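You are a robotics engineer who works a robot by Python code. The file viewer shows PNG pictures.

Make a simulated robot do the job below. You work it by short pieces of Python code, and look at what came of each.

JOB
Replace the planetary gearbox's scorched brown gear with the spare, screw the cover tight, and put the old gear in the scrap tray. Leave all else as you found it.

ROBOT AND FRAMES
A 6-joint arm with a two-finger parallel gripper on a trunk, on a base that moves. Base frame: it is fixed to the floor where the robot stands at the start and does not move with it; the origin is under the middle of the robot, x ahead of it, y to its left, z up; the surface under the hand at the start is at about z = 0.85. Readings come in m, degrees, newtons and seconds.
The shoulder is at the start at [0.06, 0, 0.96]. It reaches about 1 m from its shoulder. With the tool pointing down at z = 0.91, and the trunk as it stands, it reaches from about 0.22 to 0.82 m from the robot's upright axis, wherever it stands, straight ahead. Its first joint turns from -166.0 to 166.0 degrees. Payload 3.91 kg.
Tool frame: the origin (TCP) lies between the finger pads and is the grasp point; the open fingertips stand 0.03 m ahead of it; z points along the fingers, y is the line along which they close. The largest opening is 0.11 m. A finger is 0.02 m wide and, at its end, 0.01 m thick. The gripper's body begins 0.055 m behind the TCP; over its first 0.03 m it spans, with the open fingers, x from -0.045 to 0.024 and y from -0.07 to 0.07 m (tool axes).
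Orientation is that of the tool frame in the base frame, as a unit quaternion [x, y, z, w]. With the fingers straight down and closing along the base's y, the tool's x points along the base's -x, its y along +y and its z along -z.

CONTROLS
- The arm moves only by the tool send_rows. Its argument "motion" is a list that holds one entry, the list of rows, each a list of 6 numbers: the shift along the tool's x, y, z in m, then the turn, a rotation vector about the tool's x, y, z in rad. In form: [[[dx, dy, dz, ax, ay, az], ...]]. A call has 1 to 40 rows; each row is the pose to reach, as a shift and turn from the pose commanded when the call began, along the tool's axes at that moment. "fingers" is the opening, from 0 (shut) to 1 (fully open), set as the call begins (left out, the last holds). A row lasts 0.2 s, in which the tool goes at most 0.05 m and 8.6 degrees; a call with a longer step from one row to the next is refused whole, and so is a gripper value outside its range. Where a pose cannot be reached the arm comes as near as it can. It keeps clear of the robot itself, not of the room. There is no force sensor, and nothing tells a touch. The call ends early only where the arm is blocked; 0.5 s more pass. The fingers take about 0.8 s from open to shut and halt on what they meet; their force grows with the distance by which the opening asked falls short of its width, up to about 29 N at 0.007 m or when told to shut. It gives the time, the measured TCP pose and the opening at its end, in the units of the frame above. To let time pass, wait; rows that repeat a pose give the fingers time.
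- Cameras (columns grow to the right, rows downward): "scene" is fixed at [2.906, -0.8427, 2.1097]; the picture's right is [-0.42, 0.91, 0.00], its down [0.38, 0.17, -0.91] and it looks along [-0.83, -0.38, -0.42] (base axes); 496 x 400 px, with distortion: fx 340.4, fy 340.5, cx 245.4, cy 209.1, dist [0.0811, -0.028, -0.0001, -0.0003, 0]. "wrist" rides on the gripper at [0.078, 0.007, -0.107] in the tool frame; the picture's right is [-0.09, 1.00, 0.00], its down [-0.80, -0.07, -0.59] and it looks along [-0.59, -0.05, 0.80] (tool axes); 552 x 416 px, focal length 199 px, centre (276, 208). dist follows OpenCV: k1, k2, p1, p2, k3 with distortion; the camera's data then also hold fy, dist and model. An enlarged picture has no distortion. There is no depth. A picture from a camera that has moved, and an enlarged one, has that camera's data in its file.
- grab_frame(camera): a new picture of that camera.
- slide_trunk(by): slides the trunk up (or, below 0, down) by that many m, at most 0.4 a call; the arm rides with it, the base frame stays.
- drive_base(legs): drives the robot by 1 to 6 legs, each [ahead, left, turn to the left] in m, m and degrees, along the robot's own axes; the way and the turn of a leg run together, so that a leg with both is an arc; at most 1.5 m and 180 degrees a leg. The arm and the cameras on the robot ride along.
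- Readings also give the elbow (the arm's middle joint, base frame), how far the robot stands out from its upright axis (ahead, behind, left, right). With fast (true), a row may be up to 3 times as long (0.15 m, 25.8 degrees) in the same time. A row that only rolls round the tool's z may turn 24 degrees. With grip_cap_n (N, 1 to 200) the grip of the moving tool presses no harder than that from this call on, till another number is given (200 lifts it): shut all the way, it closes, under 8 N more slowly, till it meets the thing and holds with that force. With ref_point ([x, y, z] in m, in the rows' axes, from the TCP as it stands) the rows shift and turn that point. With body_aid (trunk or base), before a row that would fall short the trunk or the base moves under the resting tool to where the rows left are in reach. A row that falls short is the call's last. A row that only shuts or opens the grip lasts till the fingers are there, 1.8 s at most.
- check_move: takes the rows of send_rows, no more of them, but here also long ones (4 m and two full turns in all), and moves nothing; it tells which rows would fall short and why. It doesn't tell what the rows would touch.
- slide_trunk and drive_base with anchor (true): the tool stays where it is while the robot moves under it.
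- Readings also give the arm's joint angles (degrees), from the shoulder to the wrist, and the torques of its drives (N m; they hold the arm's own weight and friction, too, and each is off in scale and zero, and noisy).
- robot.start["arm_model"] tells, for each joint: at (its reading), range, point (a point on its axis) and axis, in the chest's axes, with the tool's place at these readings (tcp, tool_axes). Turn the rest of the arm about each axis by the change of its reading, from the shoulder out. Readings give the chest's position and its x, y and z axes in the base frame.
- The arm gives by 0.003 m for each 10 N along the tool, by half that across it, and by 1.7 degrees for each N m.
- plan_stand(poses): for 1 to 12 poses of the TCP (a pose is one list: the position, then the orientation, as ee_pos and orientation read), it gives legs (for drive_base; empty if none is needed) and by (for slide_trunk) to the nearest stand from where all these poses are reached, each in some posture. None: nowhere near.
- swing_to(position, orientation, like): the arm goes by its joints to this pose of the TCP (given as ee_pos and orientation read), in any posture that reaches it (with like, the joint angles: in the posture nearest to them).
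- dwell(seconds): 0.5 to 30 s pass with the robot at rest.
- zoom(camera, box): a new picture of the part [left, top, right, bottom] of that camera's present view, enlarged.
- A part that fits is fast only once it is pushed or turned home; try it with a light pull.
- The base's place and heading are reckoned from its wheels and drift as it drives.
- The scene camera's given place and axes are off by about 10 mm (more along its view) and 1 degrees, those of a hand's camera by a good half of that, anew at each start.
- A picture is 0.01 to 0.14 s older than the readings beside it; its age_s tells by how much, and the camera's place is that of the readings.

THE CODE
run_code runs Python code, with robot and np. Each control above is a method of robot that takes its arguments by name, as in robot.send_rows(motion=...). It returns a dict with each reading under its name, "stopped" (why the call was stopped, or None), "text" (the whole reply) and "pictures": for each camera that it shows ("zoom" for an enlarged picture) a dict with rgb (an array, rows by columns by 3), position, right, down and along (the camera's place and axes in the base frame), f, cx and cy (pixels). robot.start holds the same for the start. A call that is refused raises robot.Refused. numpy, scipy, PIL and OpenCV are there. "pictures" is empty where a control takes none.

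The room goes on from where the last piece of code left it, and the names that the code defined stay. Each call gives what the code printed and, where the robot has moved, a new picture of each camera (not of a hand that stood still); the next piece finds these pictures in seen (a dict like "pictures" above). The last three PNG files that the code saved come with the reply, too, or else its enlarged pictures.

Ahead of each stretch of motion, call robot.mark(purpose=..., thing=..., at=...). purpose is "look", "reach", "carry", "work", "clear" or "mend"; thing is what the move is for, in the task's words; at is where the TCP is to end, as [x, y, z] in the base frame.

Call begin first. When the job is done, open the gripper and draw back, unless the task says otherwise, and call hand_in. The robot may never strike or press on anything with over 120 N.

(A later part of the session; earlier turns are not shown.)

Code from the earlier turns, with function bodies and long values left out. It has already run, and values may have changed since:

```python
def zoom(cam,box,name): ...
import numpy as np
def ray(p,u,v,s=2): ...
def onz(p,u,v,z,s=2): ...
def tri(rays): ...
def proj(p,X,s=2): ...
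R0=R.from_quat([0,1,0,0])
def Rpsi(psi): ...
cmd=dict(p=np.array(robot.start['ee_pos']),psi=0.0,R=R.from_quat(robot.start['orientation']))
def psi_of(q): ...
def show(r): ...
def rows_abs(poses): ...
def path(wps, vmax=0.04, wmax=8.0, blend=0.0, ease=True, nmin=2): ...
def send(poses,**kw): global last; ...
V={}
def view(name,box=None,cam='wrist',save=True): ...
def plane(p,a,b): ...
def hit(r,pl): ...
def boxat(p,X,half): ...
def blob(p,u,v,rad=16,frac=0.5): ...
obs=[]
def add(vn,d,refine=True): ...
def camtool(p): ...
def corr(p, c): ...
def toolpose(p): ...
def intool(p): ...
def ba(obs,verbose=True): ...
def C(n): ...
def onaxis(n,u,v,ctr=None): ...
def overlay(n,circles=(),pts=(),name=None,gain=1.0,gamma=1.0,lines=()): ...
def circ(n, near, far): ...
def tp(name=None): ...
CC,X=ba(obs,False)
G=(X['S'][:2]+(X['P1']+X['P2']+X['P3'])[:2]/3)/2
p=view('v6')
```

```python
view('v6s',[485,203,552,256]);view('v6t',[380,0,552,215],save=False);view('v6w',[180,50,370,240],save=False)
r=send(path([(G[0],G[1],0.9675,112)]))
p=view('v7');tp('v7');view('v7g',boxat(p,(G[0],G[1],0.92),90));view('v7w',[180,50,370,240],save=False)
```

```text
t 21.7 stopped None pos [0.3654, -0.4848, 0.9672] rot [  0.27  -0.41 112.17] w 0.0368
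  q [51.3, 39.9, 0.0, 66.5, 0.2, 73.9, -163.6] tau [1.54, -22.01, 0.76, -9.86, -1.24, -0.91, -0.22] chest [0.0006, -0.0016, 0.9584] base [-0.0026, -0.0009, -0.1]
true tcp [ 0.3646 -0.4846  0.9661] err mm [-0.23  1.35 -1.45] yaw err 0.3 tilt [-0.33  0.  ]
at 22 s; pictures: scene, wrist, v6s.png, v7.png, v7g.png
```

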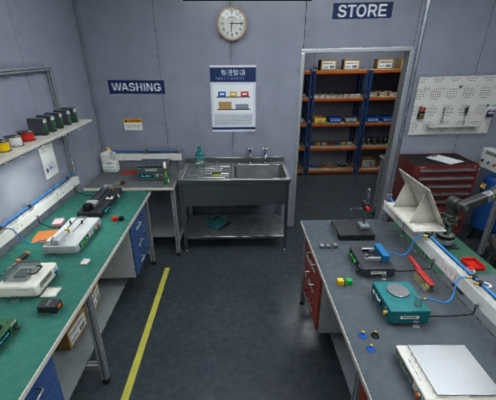

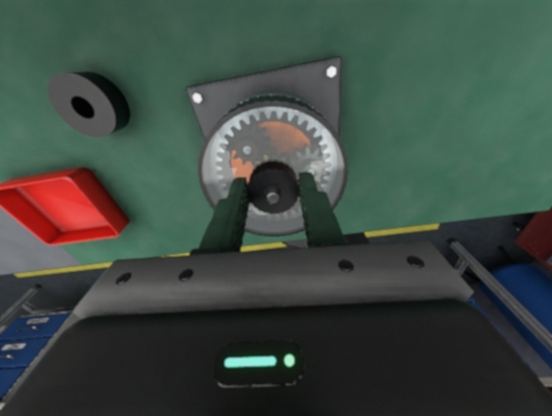

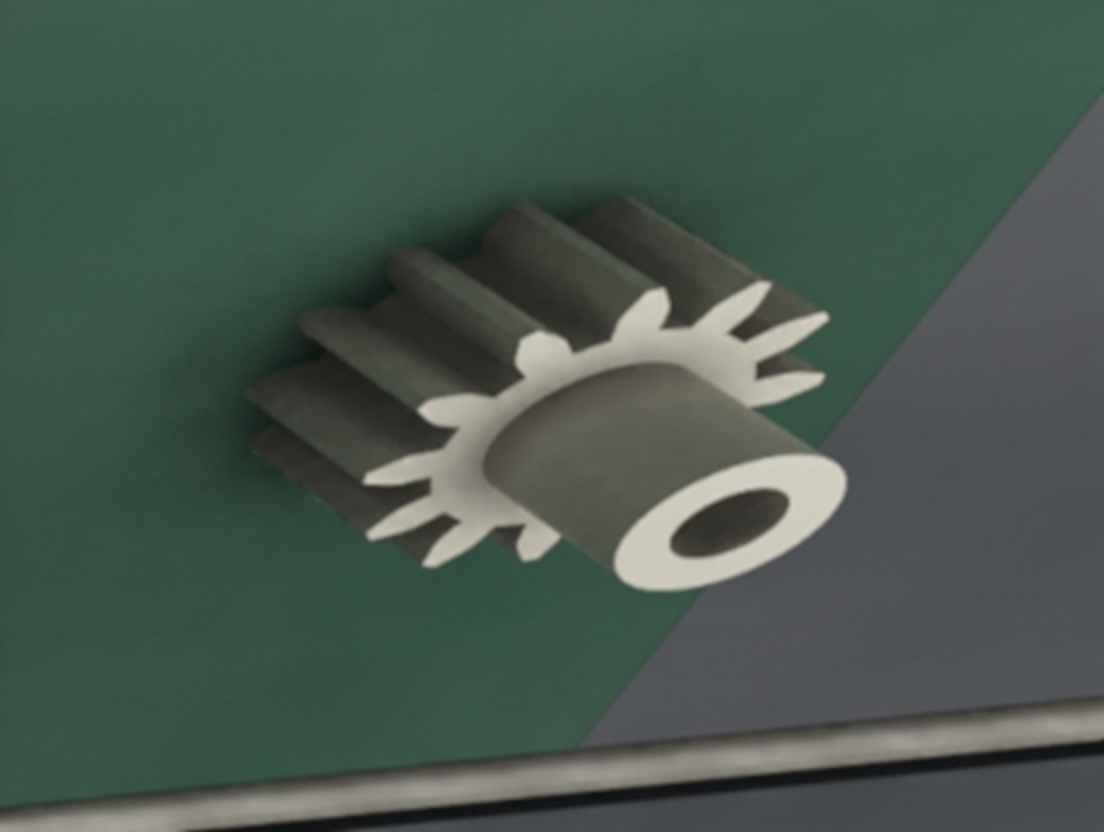

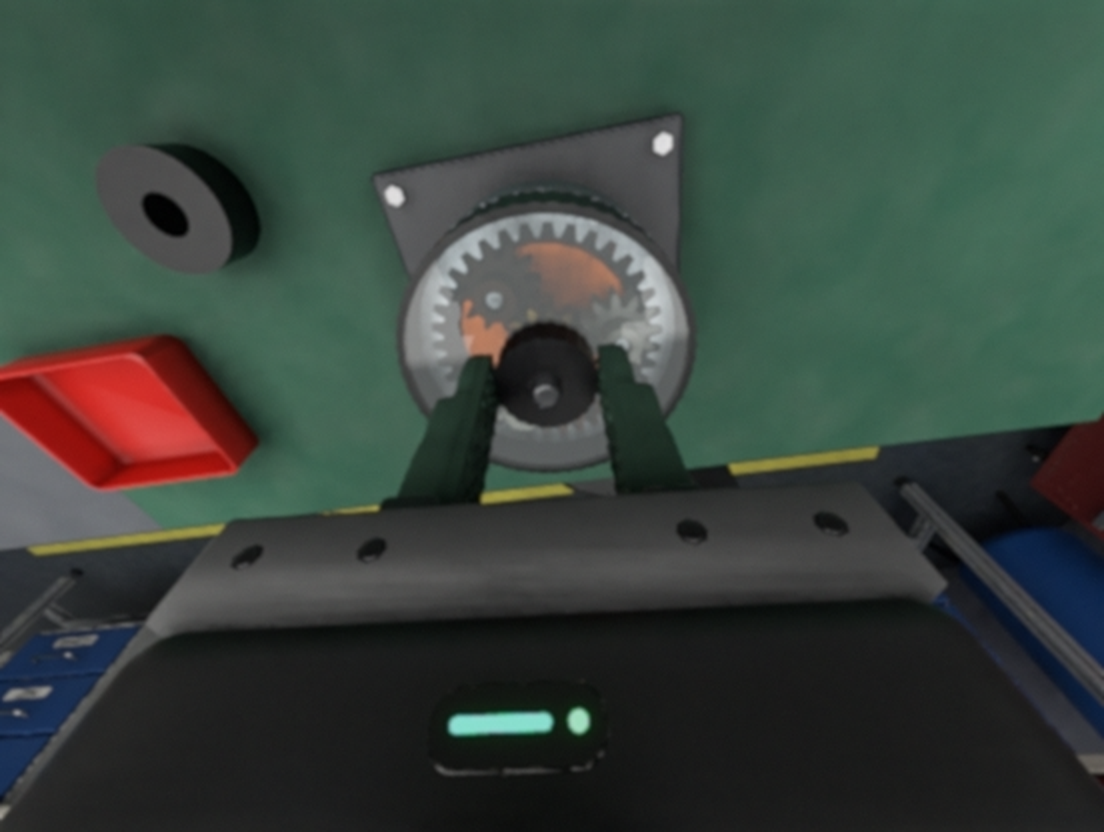

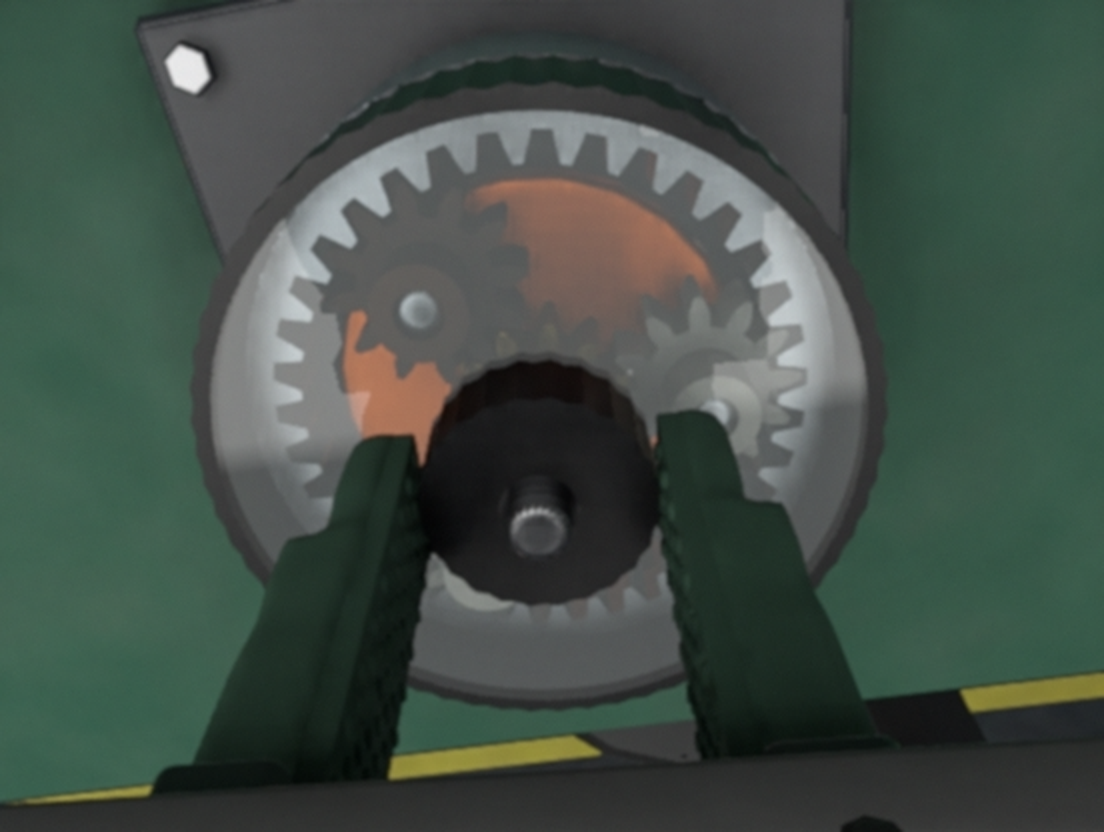

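```python
robot.mark(purpose='work',thing='lift the gearbox cover off its thread',at=[G[0],G[1],0.972])
r=send(path([(G[0],G[1],0.972,112)],vmax=0.003))
p=view('v8');tp('v8');view('v8g',boxat(V['v7'],(G[0],G[1],0.92),90))
```

```text
t 22.4 stopped None pos [0.3654, -0.4848, 0.9672] rot [  0.27  -0.41 112.27] w 0.0368
  q [51.3, 39.7, 0.0, 66.7, 0.2, 73.9, -163.6] tau [1.44, -29.18, 0.46, -11.94, -2.2, -0.23, -0.2] chest [0.0008, -0.0016, 0.96] base [-0.0026, -0.0009, -0.1]
true tcp [ 0.3646 -0.4845  0.966 ] err mm [-0.25  1.42 -5.97] yaw err 0.32 tilt [-0.32  0.  ]
at 22 s; pictures: scene, wrist, v8.png, v8g.png
```

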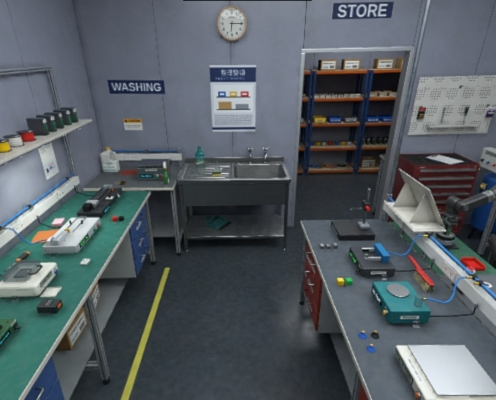

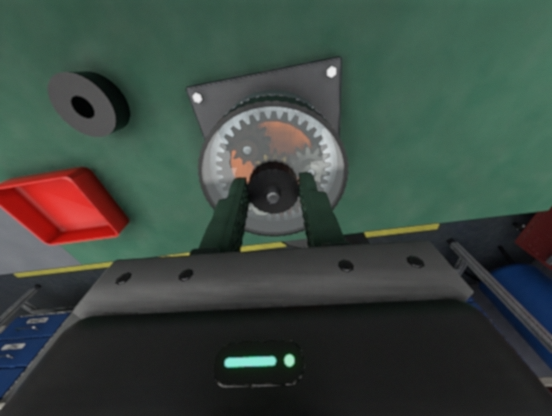

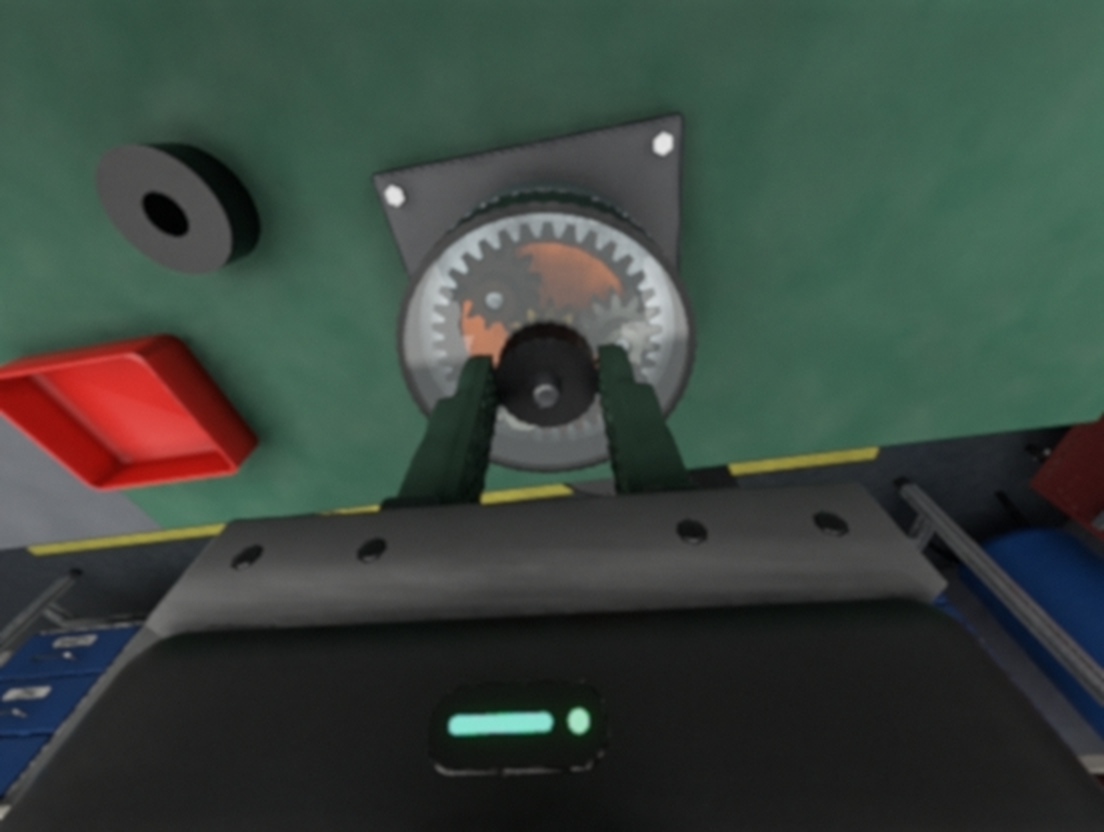

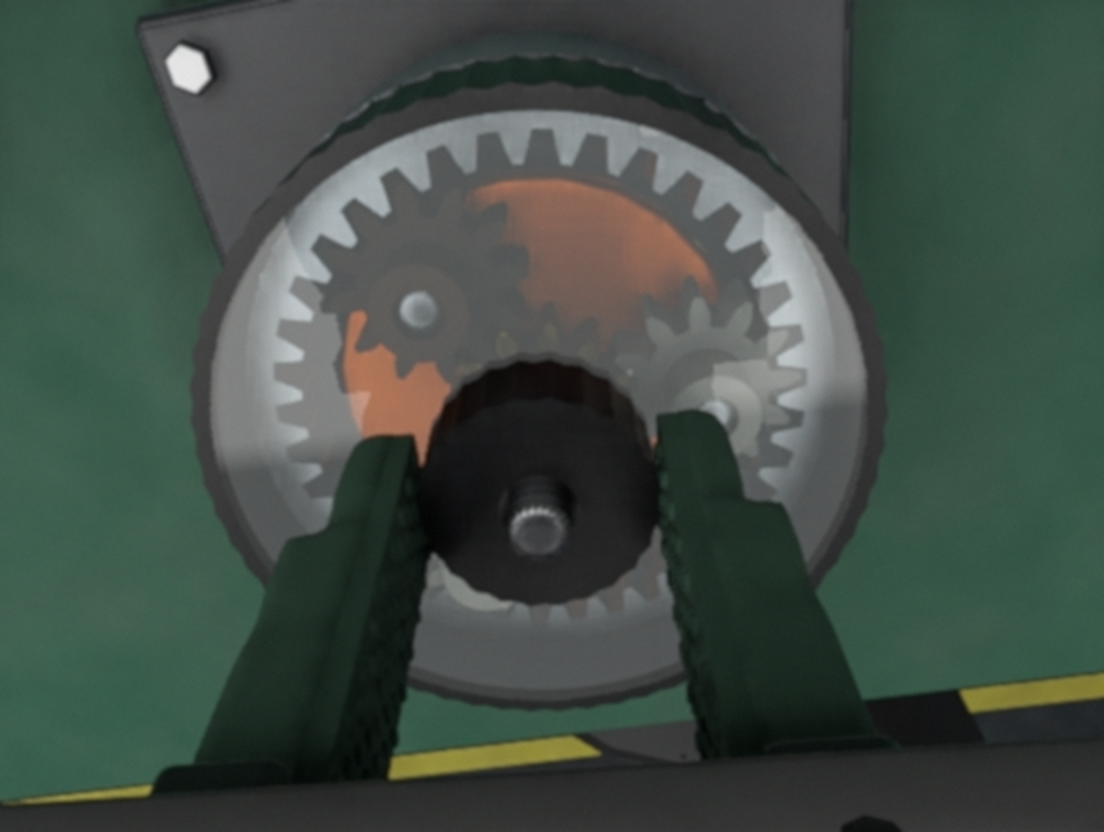

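```python
def roll(psi,step=22.0):
    n=int(np.ceil(abs(psi-cmd['psi'])/step+1));w=np.ones(n)
    if n>=4: w[0]=0.6;w[-1]=0.45
    return [(cmd['p'].copy(),cmd['psi']+(psi-cmd['psi'])*t) for t in np.cumsum(w)/w.sum()]
robot.mark(purpose='work',thing='unscrew the gearbox cover: new hold on the knob',at=[G[0],G[1],0.9665])
r=send([((G[0],G[1],0.9665),112)]*3,fingers=0.52)
r=send(roll(-218))
tp()
r=send([(cmd['p'],cmd['psi'])],fingers=0.0)
p=view('v9');tp('v9');view('v9g',boxat(V['v7'],(G[0],G[1],0.92),90))
```

```text
t 23.3 stopped None pos [0.3642, -0.486, 0.9678] rot [ -0.13  -0.   111.76] w 0.0571
  q [51.3, 39.6, 0.0, 66.8, 0.0, 73.4, -163.1] tau [0.77, -21.3, 0.88, -8.31, -1.18, -0.25, -0.16] chest [0.0003, -0.0012, 0.9603] base [-0.0026, -0.0009, -0.1]
t 26.8 stopped None pos [0.364, -0.4865, 0.9674] rot [ -0.    -0.45 142.08] w 0.0571
  q [51.4, 39.8, 0.0, 66.5, 0.2, 73.7, 166.6] tau [0.6, -21.25, 0.8, -8.49, -1.13, -0.13, -0.22] chest [0.0015, -0.0014, 0.9596] base [-0.0026, -0.0009, -0.1]
true tcp [ 0.3641 -0.4853  0.9658] err mm [-0.72  0.68 -0.67] yaw err -0.16 tilt [ 0.   -0.32]
t 28.0 stopped None pos [0.3641, -0.4858, 0.9675] rot [ -0.15  -0.15 141.93] w 0.0369
  q [51.4, 39.6, 0.0, 66.8, 0.1, 73.3, 166.6] tau [2.46, -19.92, 0.63, -8.02, -1.62, -0.18, -0.19] chest [0.0017, -0.0011, 0.9596] base [-0.0026, -0.0009, -0.1]
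true tcp [ 0.3656 -0.4861  0.9664] err mm [ 0.72 -0.19 -0.12] yaw err -0.08 tilt [ 0.25 -0.11]
at 28 s; pictures: scene, wrist, v9.png, v9g.png
```

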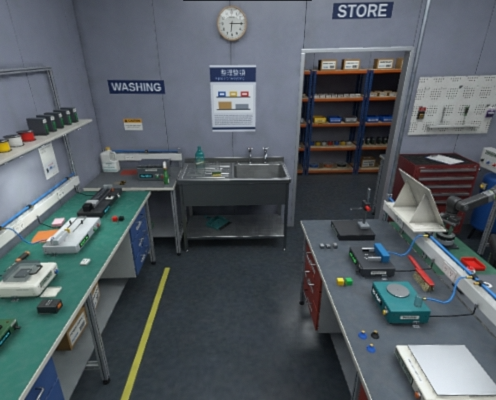

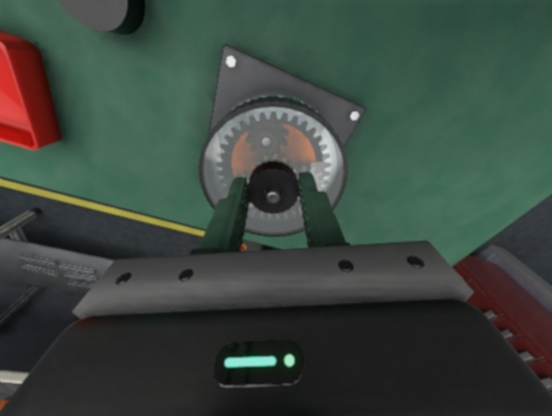

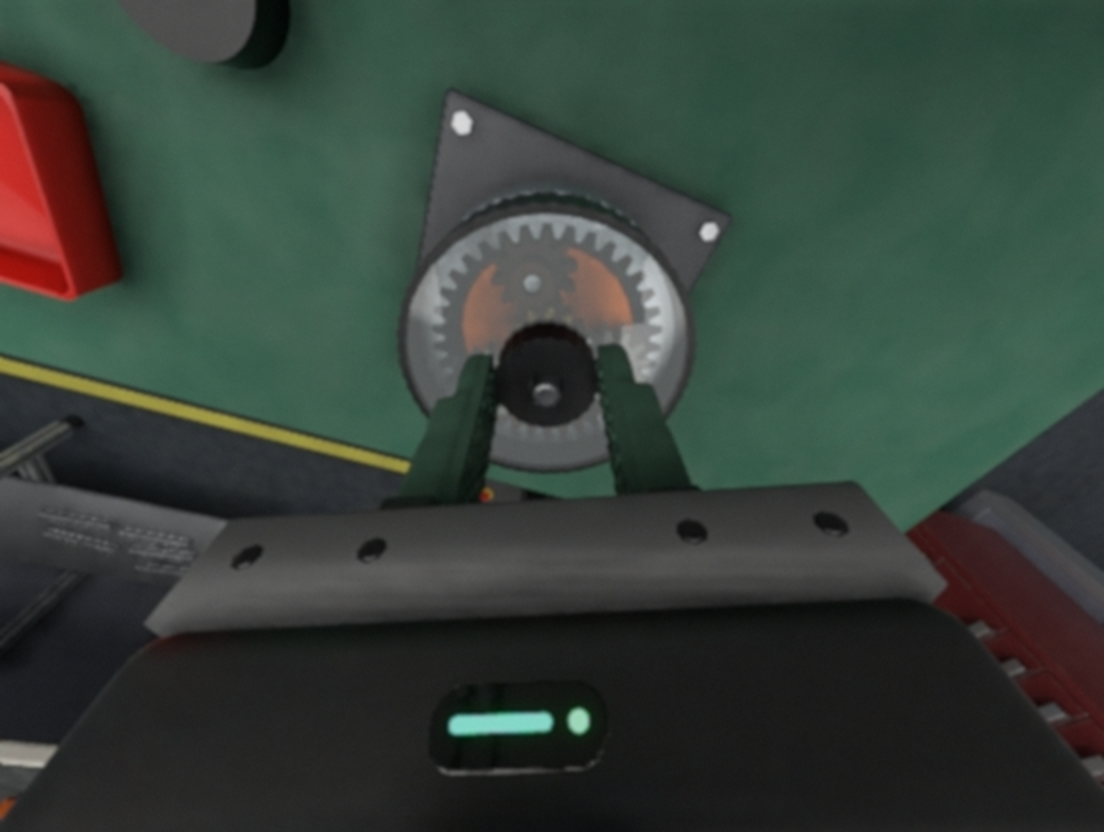

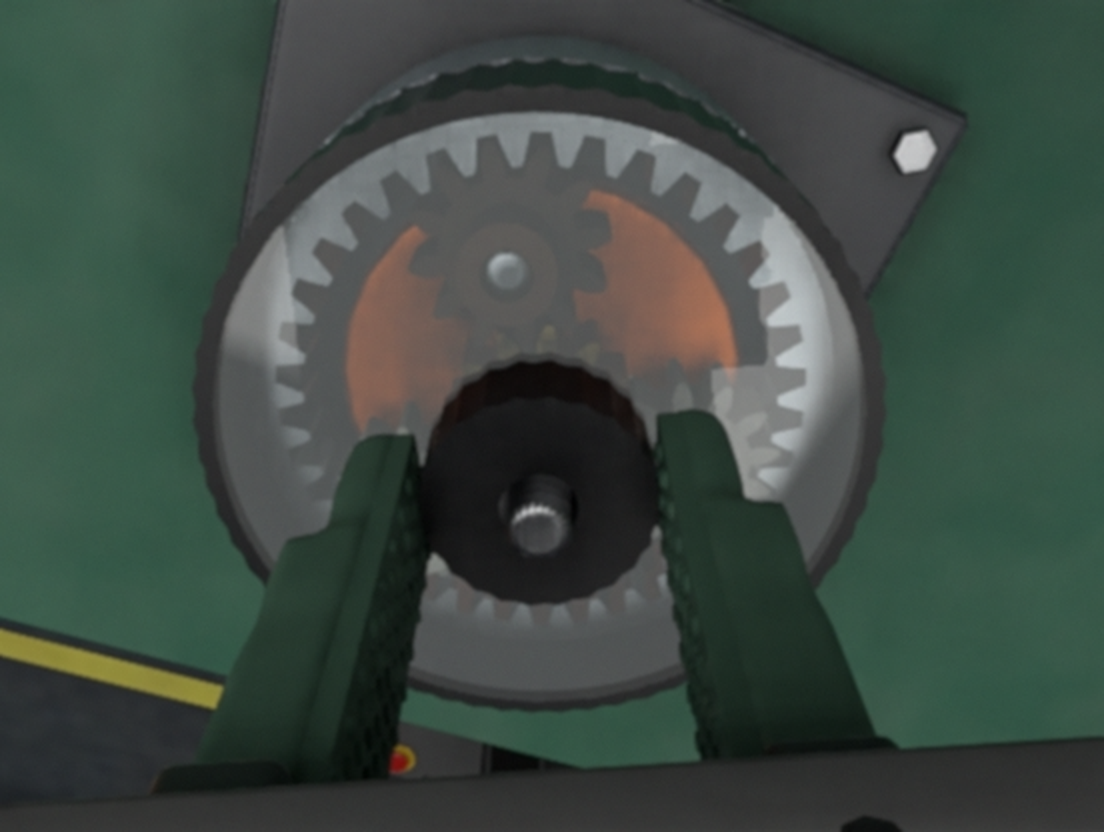

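```python
robot.mark(purpose='work',thing='unscrew the gearbox cover',at=[G[0],G[1],0.9715])
r=send(path([(G[0],G[1],0.9715,-100)]))
p=view('v10');tp('v10');view('v10g',boxat(V['v7'],(G[0],G[1],0.92),90))
```

```text
t 31.8 stopped None pos [0.3645, -0.4865, 0.9682] rot [   0.13    0.26 -100.23] w 0.0369
  q [51.3, 39.6, 0.0, 66.6, 0.0, 73.8, 48.9] tau [-0.43, -29.64, 0.73, -11.87, -1.63, 0.32, -0.28] chest [0.0003, -0.0032, 0.96] base [-0.0026, -0.0009, -0.1]
true tcp [ 0.365  -0.4866  0.968 ] err mm [ 0.12 -0.69 -3.45] yaw err -0.14 tilt [ 0.05 -0.09]
at 32 s; pictures: scene, wrist, v10.png, v10g.png
```

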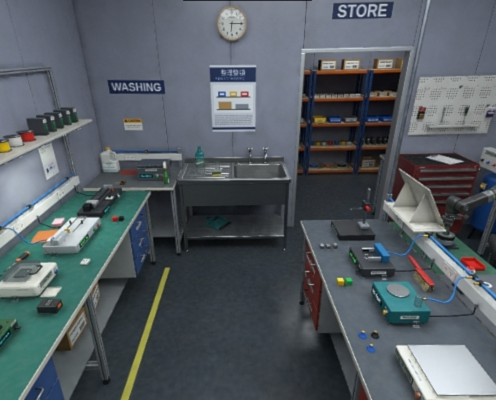

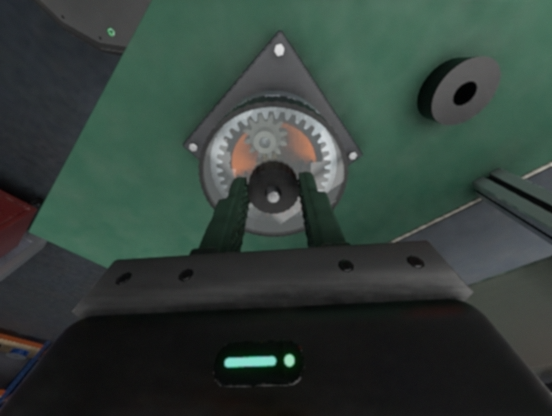

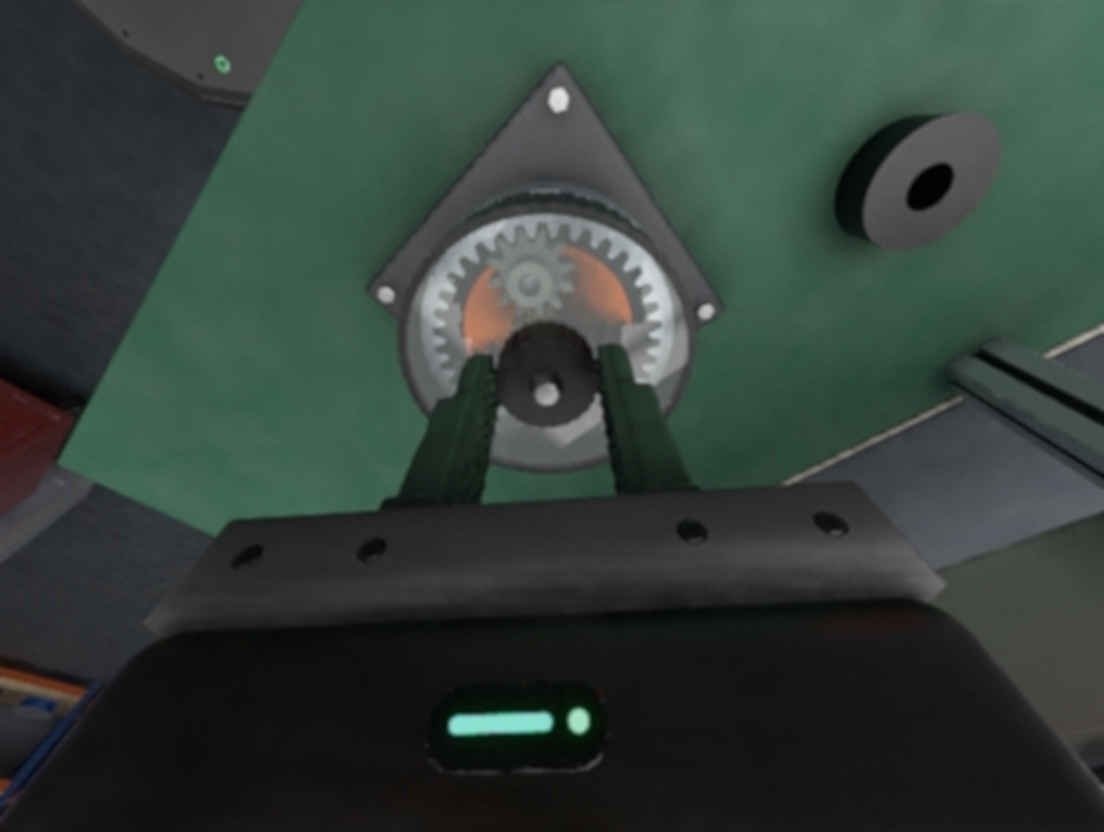

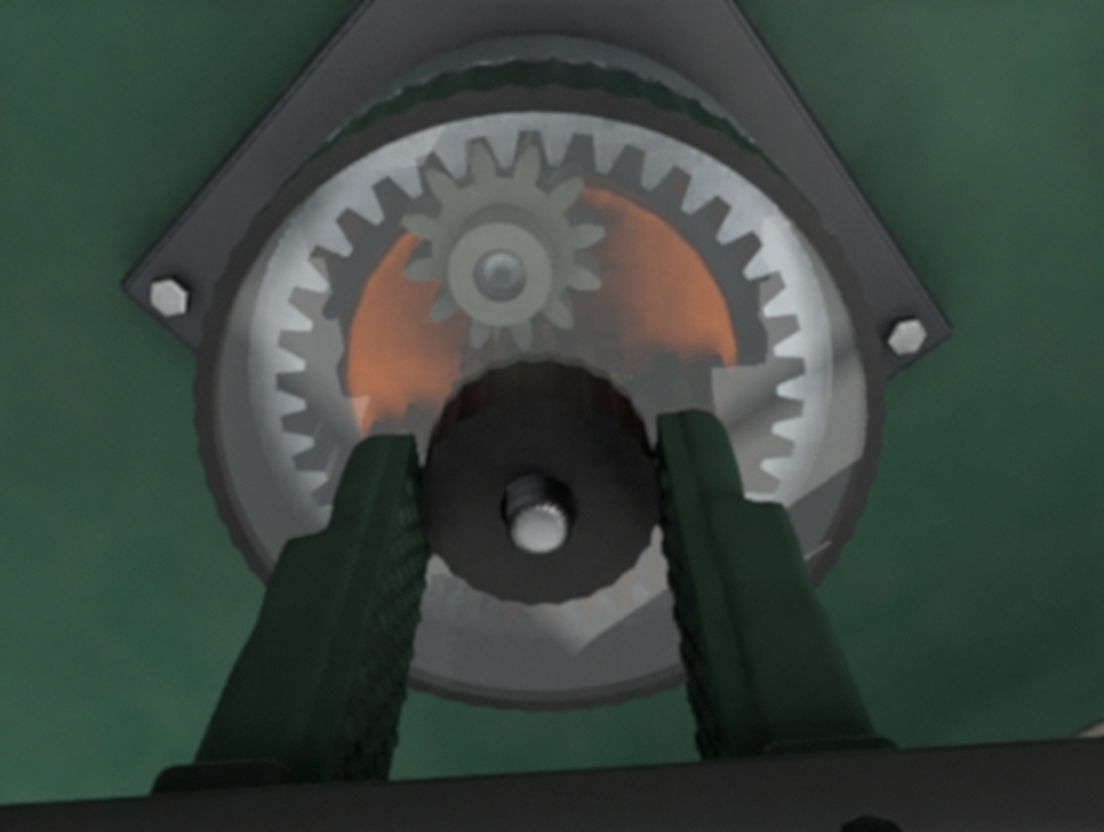

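```python
r=send(path([(G[0],G[1],0.972,5)]))
p=view('v11',save=False);tp('v11');view('v11g',boxat(V['v7'],(G[0],G[1],0.92),90))
```

```text
t 35.1 stopped None pos [0.3649, -0.484, 0.9685] rot [0.11 0.11 4.7 ] w 0.0369
  q [51.2, 39.6, 0.0, 66.5, 0.0, 73.9, -56.0] tau [0.64, -30.26, 0.59, -13.83, -2.35, -0.44, -0.25] chest [0.0003, -0.0028, 0.96] base [-0.0026, -0.0009, -0.1]
true tcp [ 0.366  -0.4858  0.9675] err mm [ 1.12  0.15 -4.53] yaw err -0.14 tilt [0.02 0.11]
at 35 s; pictures: scene, wrist, v11g.png
```

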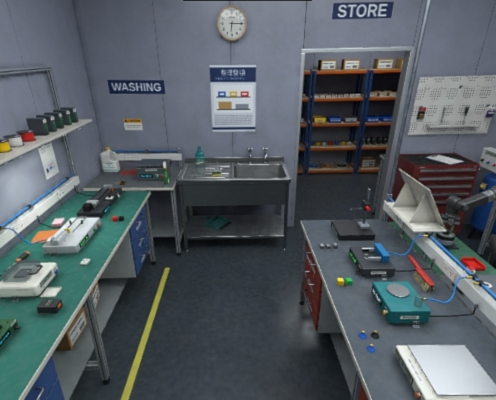

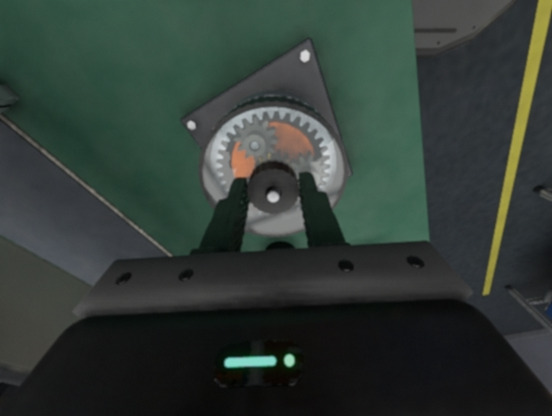

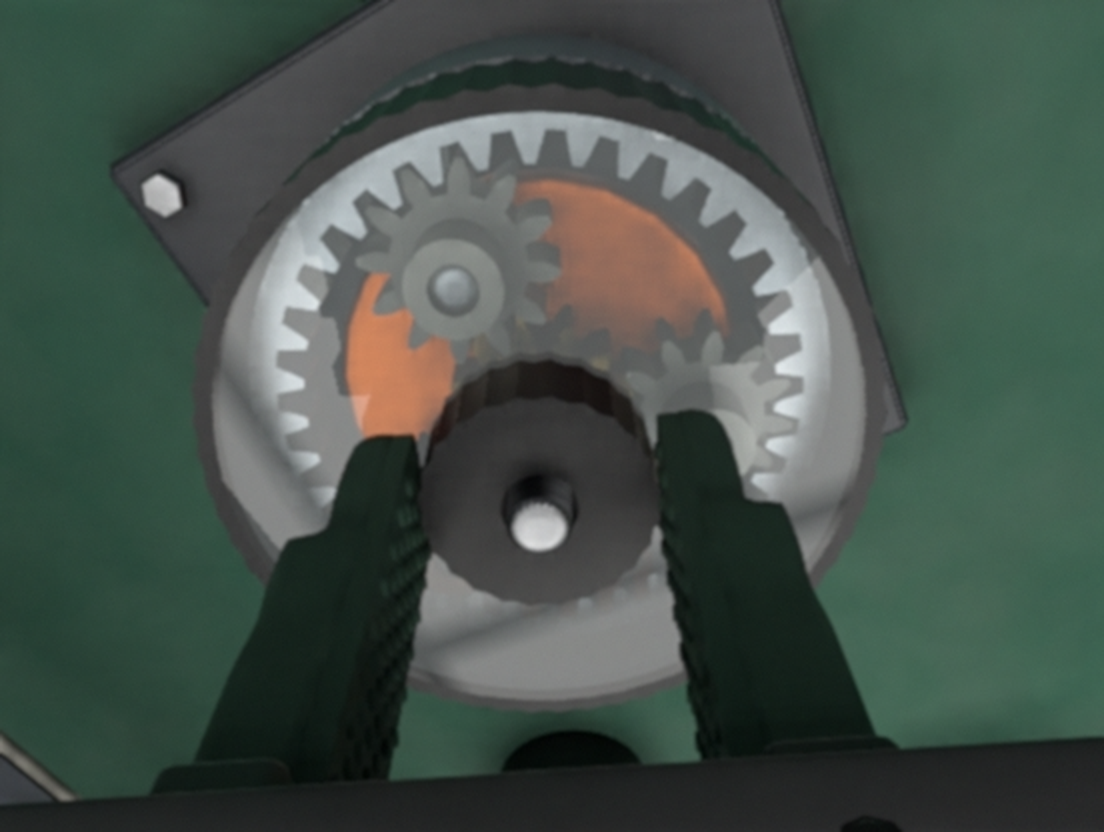

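```python
r=send(path([(G[0],G[1],0.9725,112)]))
p=view('v12',save=False);tp('v12');view('v12g',boxat(V['v7'],(G[0],G[1],0.92),90))
for n in ('v5g','v6g','v7g','v8g','v9g','v10g','v11g','v12g'):
    p=V[n];u,v=proj(C(n),X['S']);b=blob(p,549 if n=='v6g' else 539,529,rad=20,frac=0.4)
    o,d=ray(corr(intool(p),CC),*b);print(n,np.round(b,1),'shaft top tool z',(o+d*(-0.0-o[0])/d[0]))
```

```text
t 38.5 stopped None pos [0.3657, -0.485, 0.97] rot [  0.27  -0.   112.27] w 0.0369
  q [51.2, 39.6, 0.0, 66.4, -0.1, 74.1, -163.4] tau [1.49, -28.79, 0.84, -14.01, -2.21, -0.92, -0.24] chest [0.0004, -0.0019, 0.9599] base [-0.0026, -0.0009, -0.1]
true tcp [ 0.3655 -0.4842  0.9697] err mm [ 0.61  1.74 -2.84] yaw err 0.18 tilt [-0.28  0.09]
v5g [539.1 527. ] shaft top tool z [0.     0.0001 0.014 ]
v6g [548.  531.7] shaft top tool z [0.     0.0001 0.0127]
v7g [536.9 527.7] shaft top tool z [ 0.     -0.0002  0.0151]
v8g [537.2 527.5] shaft top tool z [ 0.     -0.0002  0.0152]
v9g [539.8 524.3] shaft top tool z [0.     0.0002 0.016 ]
v10g [540.1 528.8] shaft top tool z [0.     0.0002 0.0148]
v11g [539.3 527.9] shaft top tool z [0.     0.0001 0.015 ]
v12g [538.4 519.9] shaft top tool z [ 0.     -0.      0.0173]
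at 38 s; pictures: scene, wrist, v12g.png
```

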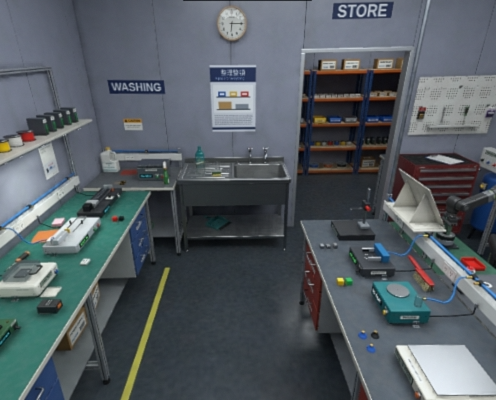

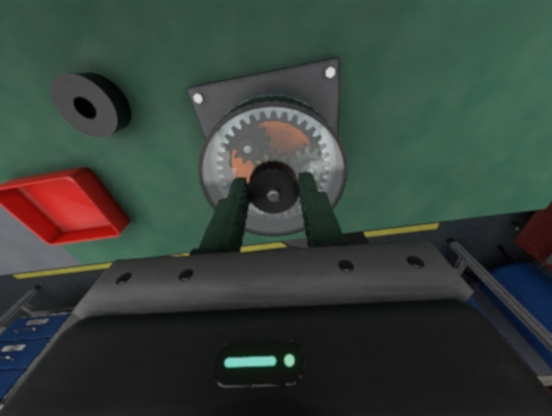

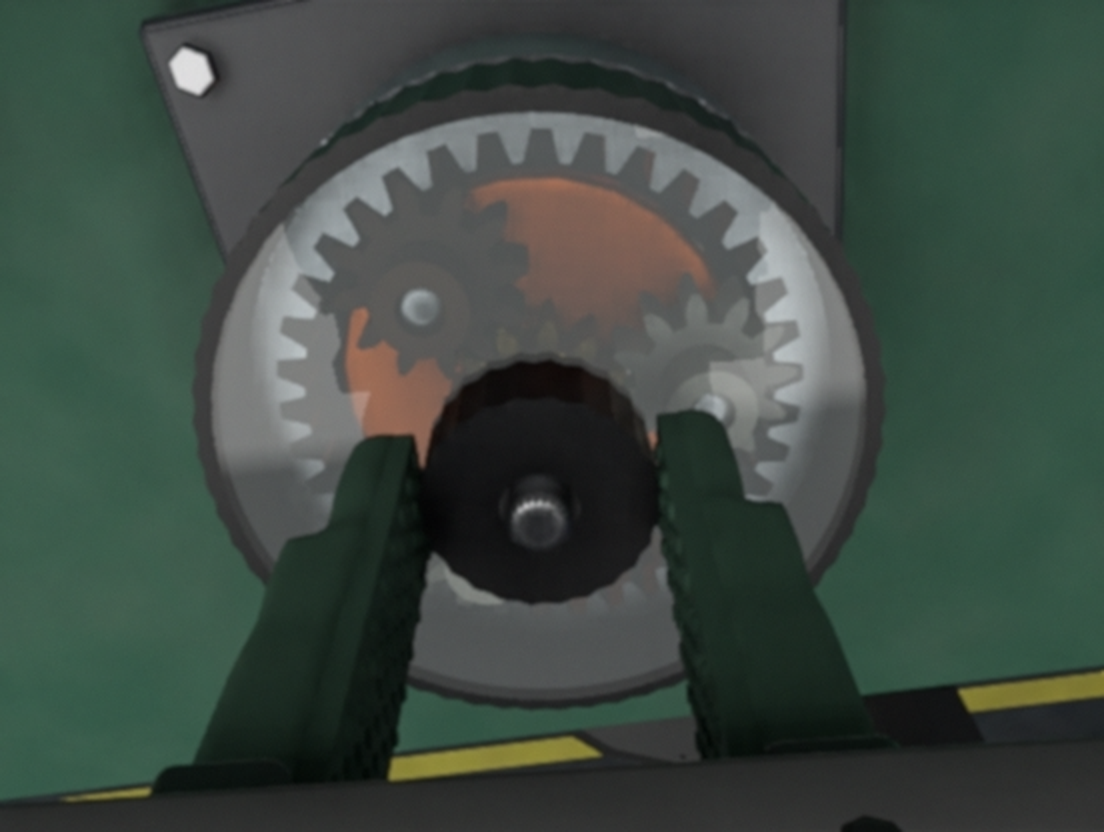

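```python
robot.mark(purpose='work',thing='unscrew the gearbox cover: new hold on the knob',at=[G[0],G[1],0.969])
r=send([((G[0],G[1],0.969),112)]*3,fingers=0.52)
r=send(roll(-218))
r=send([(cmd['p'],cmd['psi'])],fingers=0.0)
view('v13',save=False);tp('v13');view('v13g',boxat(V['v7'],(G[0],G[1],0.92),90))
robot.mark(purpose='work',thing='unscrew the gearbox cover',at=[G[0],G[1],0.974])
r=send(path([(G[0],G[1],0.974,-110)]))
p=view('v14',save=False);tp('v14');view('v14g',boxat(V['v7'],(G[0],G[1],0.92),90))
```

```text
t 39.3 stopped None pos [0.364, -0.4858, 0.9694] rot [ -0.14   0.14 112.17] w 0.057
  q [51.2, 39.4, 0.0, 66.7, -0.2, 73.5, -163.4] tau [0.58, -21.02, 0.98, -8.09, -1.13, -0.28, -0.24] chest [0.0002, -0.0017, 0.9601] base [-0.0026, -0.0009, -0.1]
t 42.9 stopped None pos [0.3636, -0.4855, 0.9705] rot [ -0.    -0.15 141.93] w 0.057
  q [51.5, 39.6, 0.0, 66.5, 0.1, 73.9, 166.5] tau [1.36, -21.86, 0.84, -8.51, -1.12, -0.15, -0.27] chest [0.0001, -0.0017, 0.96] base [-0.0026, -0.0009, -0.1]
t 43.9 stopped None pos [0.3647, -0.485, 0.9702] rot [ -0.45  -0.3  141.97] w 0.0372
  q [51.5, 39.4, 0.0, 66.6, 0.4, 73.7, 166.4] tau [2.62, -21.87, 1.0, -8.18, -1.66, -0.45, -0.28] chest [0.0003, -0.0014, 0.96] base [-0.0026, -0.0009, -0.1]
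true tcp [ 0.3641 -0.4859  0.9687] err mm [-0.72  0.04 -0.35] yaw err 0.03 tilt [ 0.28 -0.22]
t 47.2 stopped None pos [0.3647, -0.4857, 0.9736] rot [   0.27    0.13 -109.95] w 0.0372
  q [51.4, 39.4, 0.0, 66.0, 0.2, 74.6, 58.6] tau [0.8, -21.85, 1.07, -8.83, -1.14, -0.11, -0.16] chest [0.0001, -0.0018, 0.96] base [-0.0026, -0.0009, -0.1]
true tcp [ 0.3642 -0.486   0.9724] err mm [-0.69 -0.06 -1.65] yaw err 0.06 tilt [0.26 0.01]
at 47 s; pictures: scene, wrist, v13g.png, v14g.png
```

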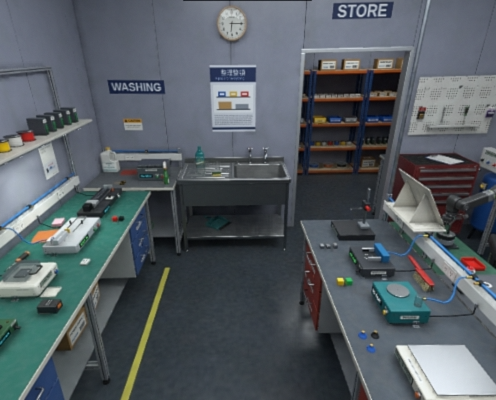

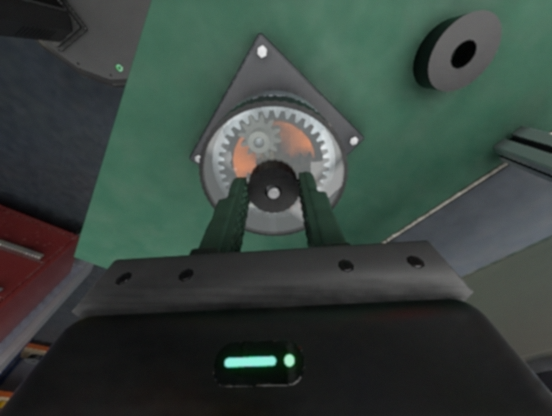

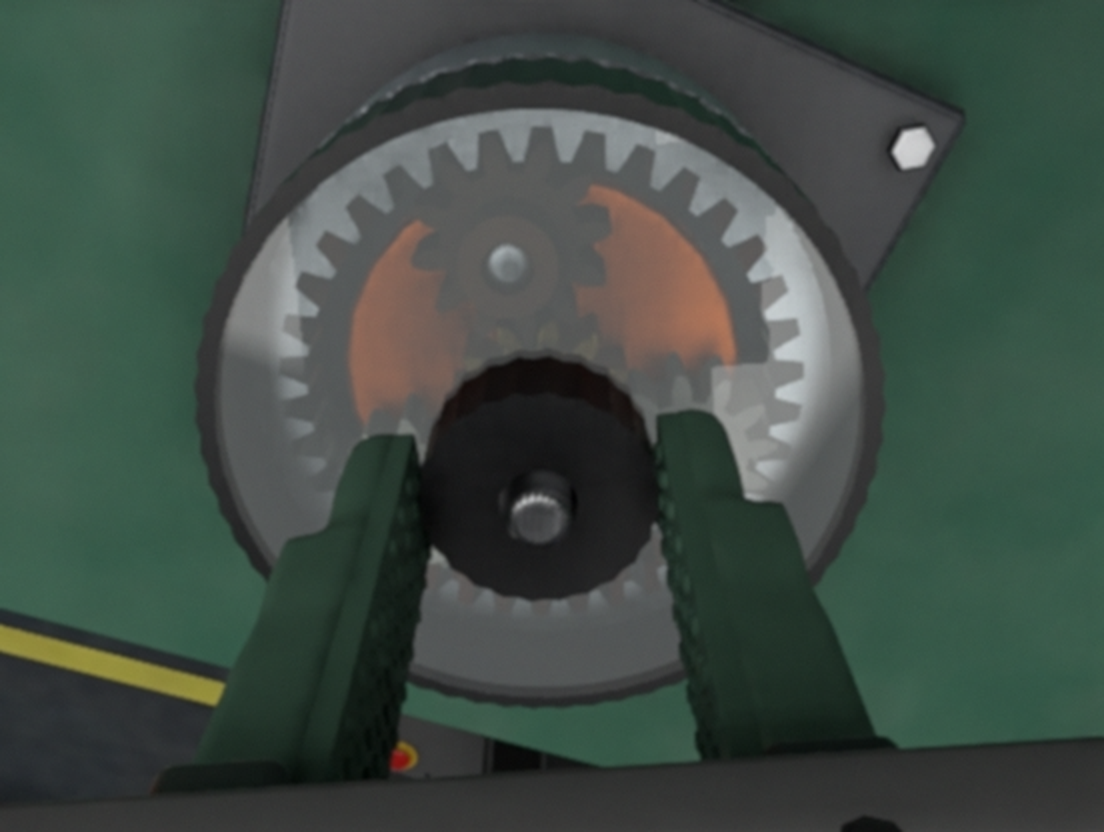

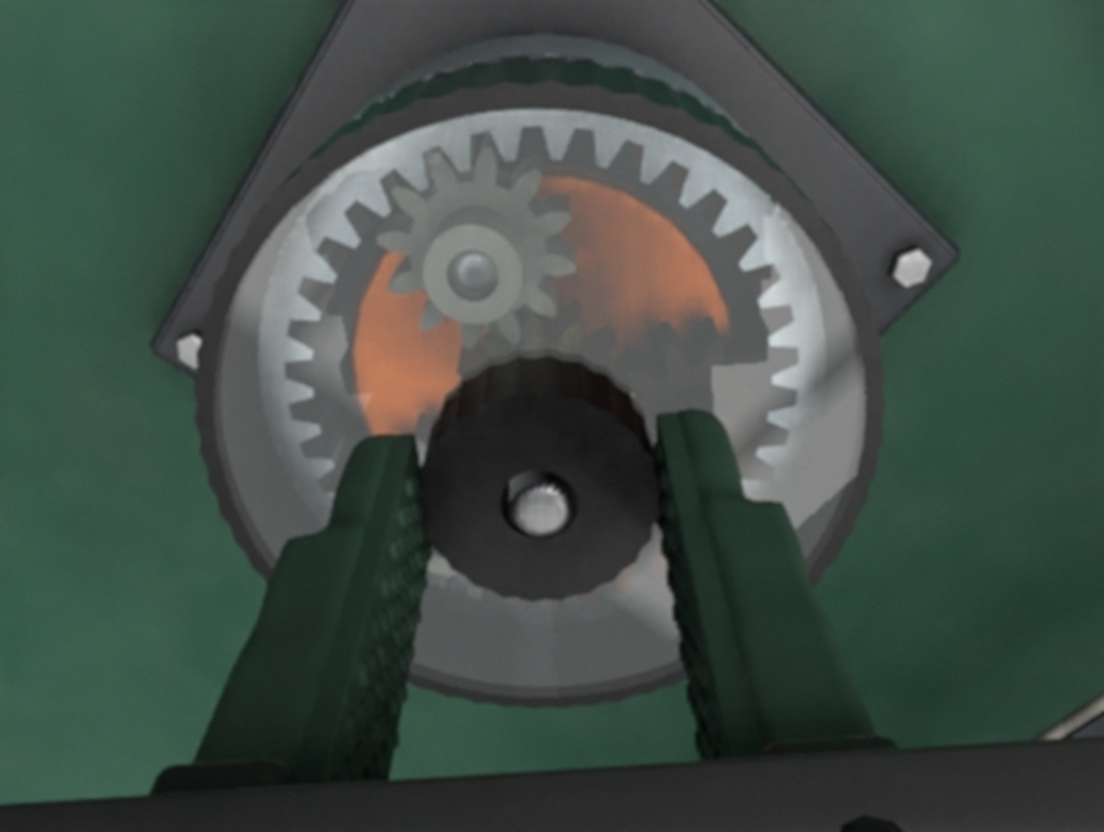

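```python
c1=tri([ray(C('v0c'),68,124),ray(C('v1g'),160,370),ray(C('v5g'),973,117),ray(C('v2g'),258,696)]);print('plate top corner',c1)
print('plate bottom',onaxis('v0c',71,100,c1[0][:2]))
sp=tri([ray(C('v2s'),567,468),ray(C('v6s'),730,523)]);print('spare top',sp)
t=tri([ray(C('v2s'),549,319),ray(C('v6s'),657,289)]);print('tooth top',t,np.linalg.norm(t[0][:2]-sp[0][:2]))
print('tooth bottom',onaxis('v6s',527,202,t[0][:2]),onaxis('v2s',503,270,t[0][:2]))
print('stand top',tri([ray(C('v1b'),270,400),ray(C('v6'),844,382),ray(C('v7'),166,214)]))
print(X)
```

```text
plate top corner (array([ 0.3333, -0.5769,  0.8592]), [np.float64(0.0007856150271315878), np.float64(0.001262063747261911), np.float64(0.00019959505173768773), np.float64(0.0006926108047154844)])
plate bottom [ 0.3332 -0.5772  0.8484]
spare top (array([ 0.7206, -0.4922,  0.8748]), [np.float64(0.0002431578883397287), np.float64(0.0002431578883398141)])
tooth top (array([ 0.7097, -0.4787,  0.8634]), [np.float64(0.00041336838638241413), np.float64(0.0004133683863823346)]) 0.017309905392037167
tooth bottom [ 0.7098 -0.478   0.8519] [ 0.7097 -0.4788  0.8519]
stand top (array([ 0.5386, -0.4769,  0.8711]), [np.float64(0.0008766452407970386), np.float64(0.0009628198155290299), np.float64(8.878704008025768e-05)])
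{'B0': array([ 0.2842, -0.4586,  0.8639]), 'B1': array([ 0.3378, -0.5661,  0.862 ]), 'B2': array([ 0.3918, -0.4053,  0.862 ]), 'P1': array([ 0.3379, -0.4993,  0.923 ]), 'P2': array([ 0.3666, -0.4559,  0.9236]), 'P3': array([ 0.3899, -0.5025,  0.9231]), 'S': array([ 0.3649, -0.486 ,  0.9521])}
at 47 s; pictures: none, as the robot has not moved
```

```python
CV=np.array([0.205,-0.54])
robot.mark(purpose='carry',thing='gearbox cover, set aside on the mat',at=[CV[0],CV[1],0.908])
ps=path([(G[0],G[1],1.0,-110)],vmax=0.012,ease=False)
sv=dict(cmd);cmd['p']=np.array([G[0],G[1],1.0])
ps+=path([(G[0],G[1],1.05,-110),(CV[0],CV[1],1.05,-65),(CV[0],CV[1],0.925,-55)],blend=0.025,vmax=0.035)
cmd.update(sv)
r=send(ps)
p=view('v15');tp('v15');view('v15g',boxat(p,(G[0],G[1],0.91),70))
```

```text
t 51.2 stopped None pos [0.2033, -0.541, 0.9284] rot [  0.24  -0.24 -55.03] w 0.0372
  q [68.6, 40.4, 0.0, 72.3, 0.4, 67.2, -13.6] tau [1.33, -21.61, 0.78, -8.3, -1.02, -0.11, -0.24] chest [0.0006, -0.0019, 0.9597] base [-0.0026, -0.0009, -0.1]
true tcp [ 0.2033 -0.5419  0.9266] err mm [-1.74 -1.86  1.59] yaw err -0.15 tilt [-0.03  0.4 ]
at 51 s; pictures: scene, wrist, v15.png, v15g.png
```

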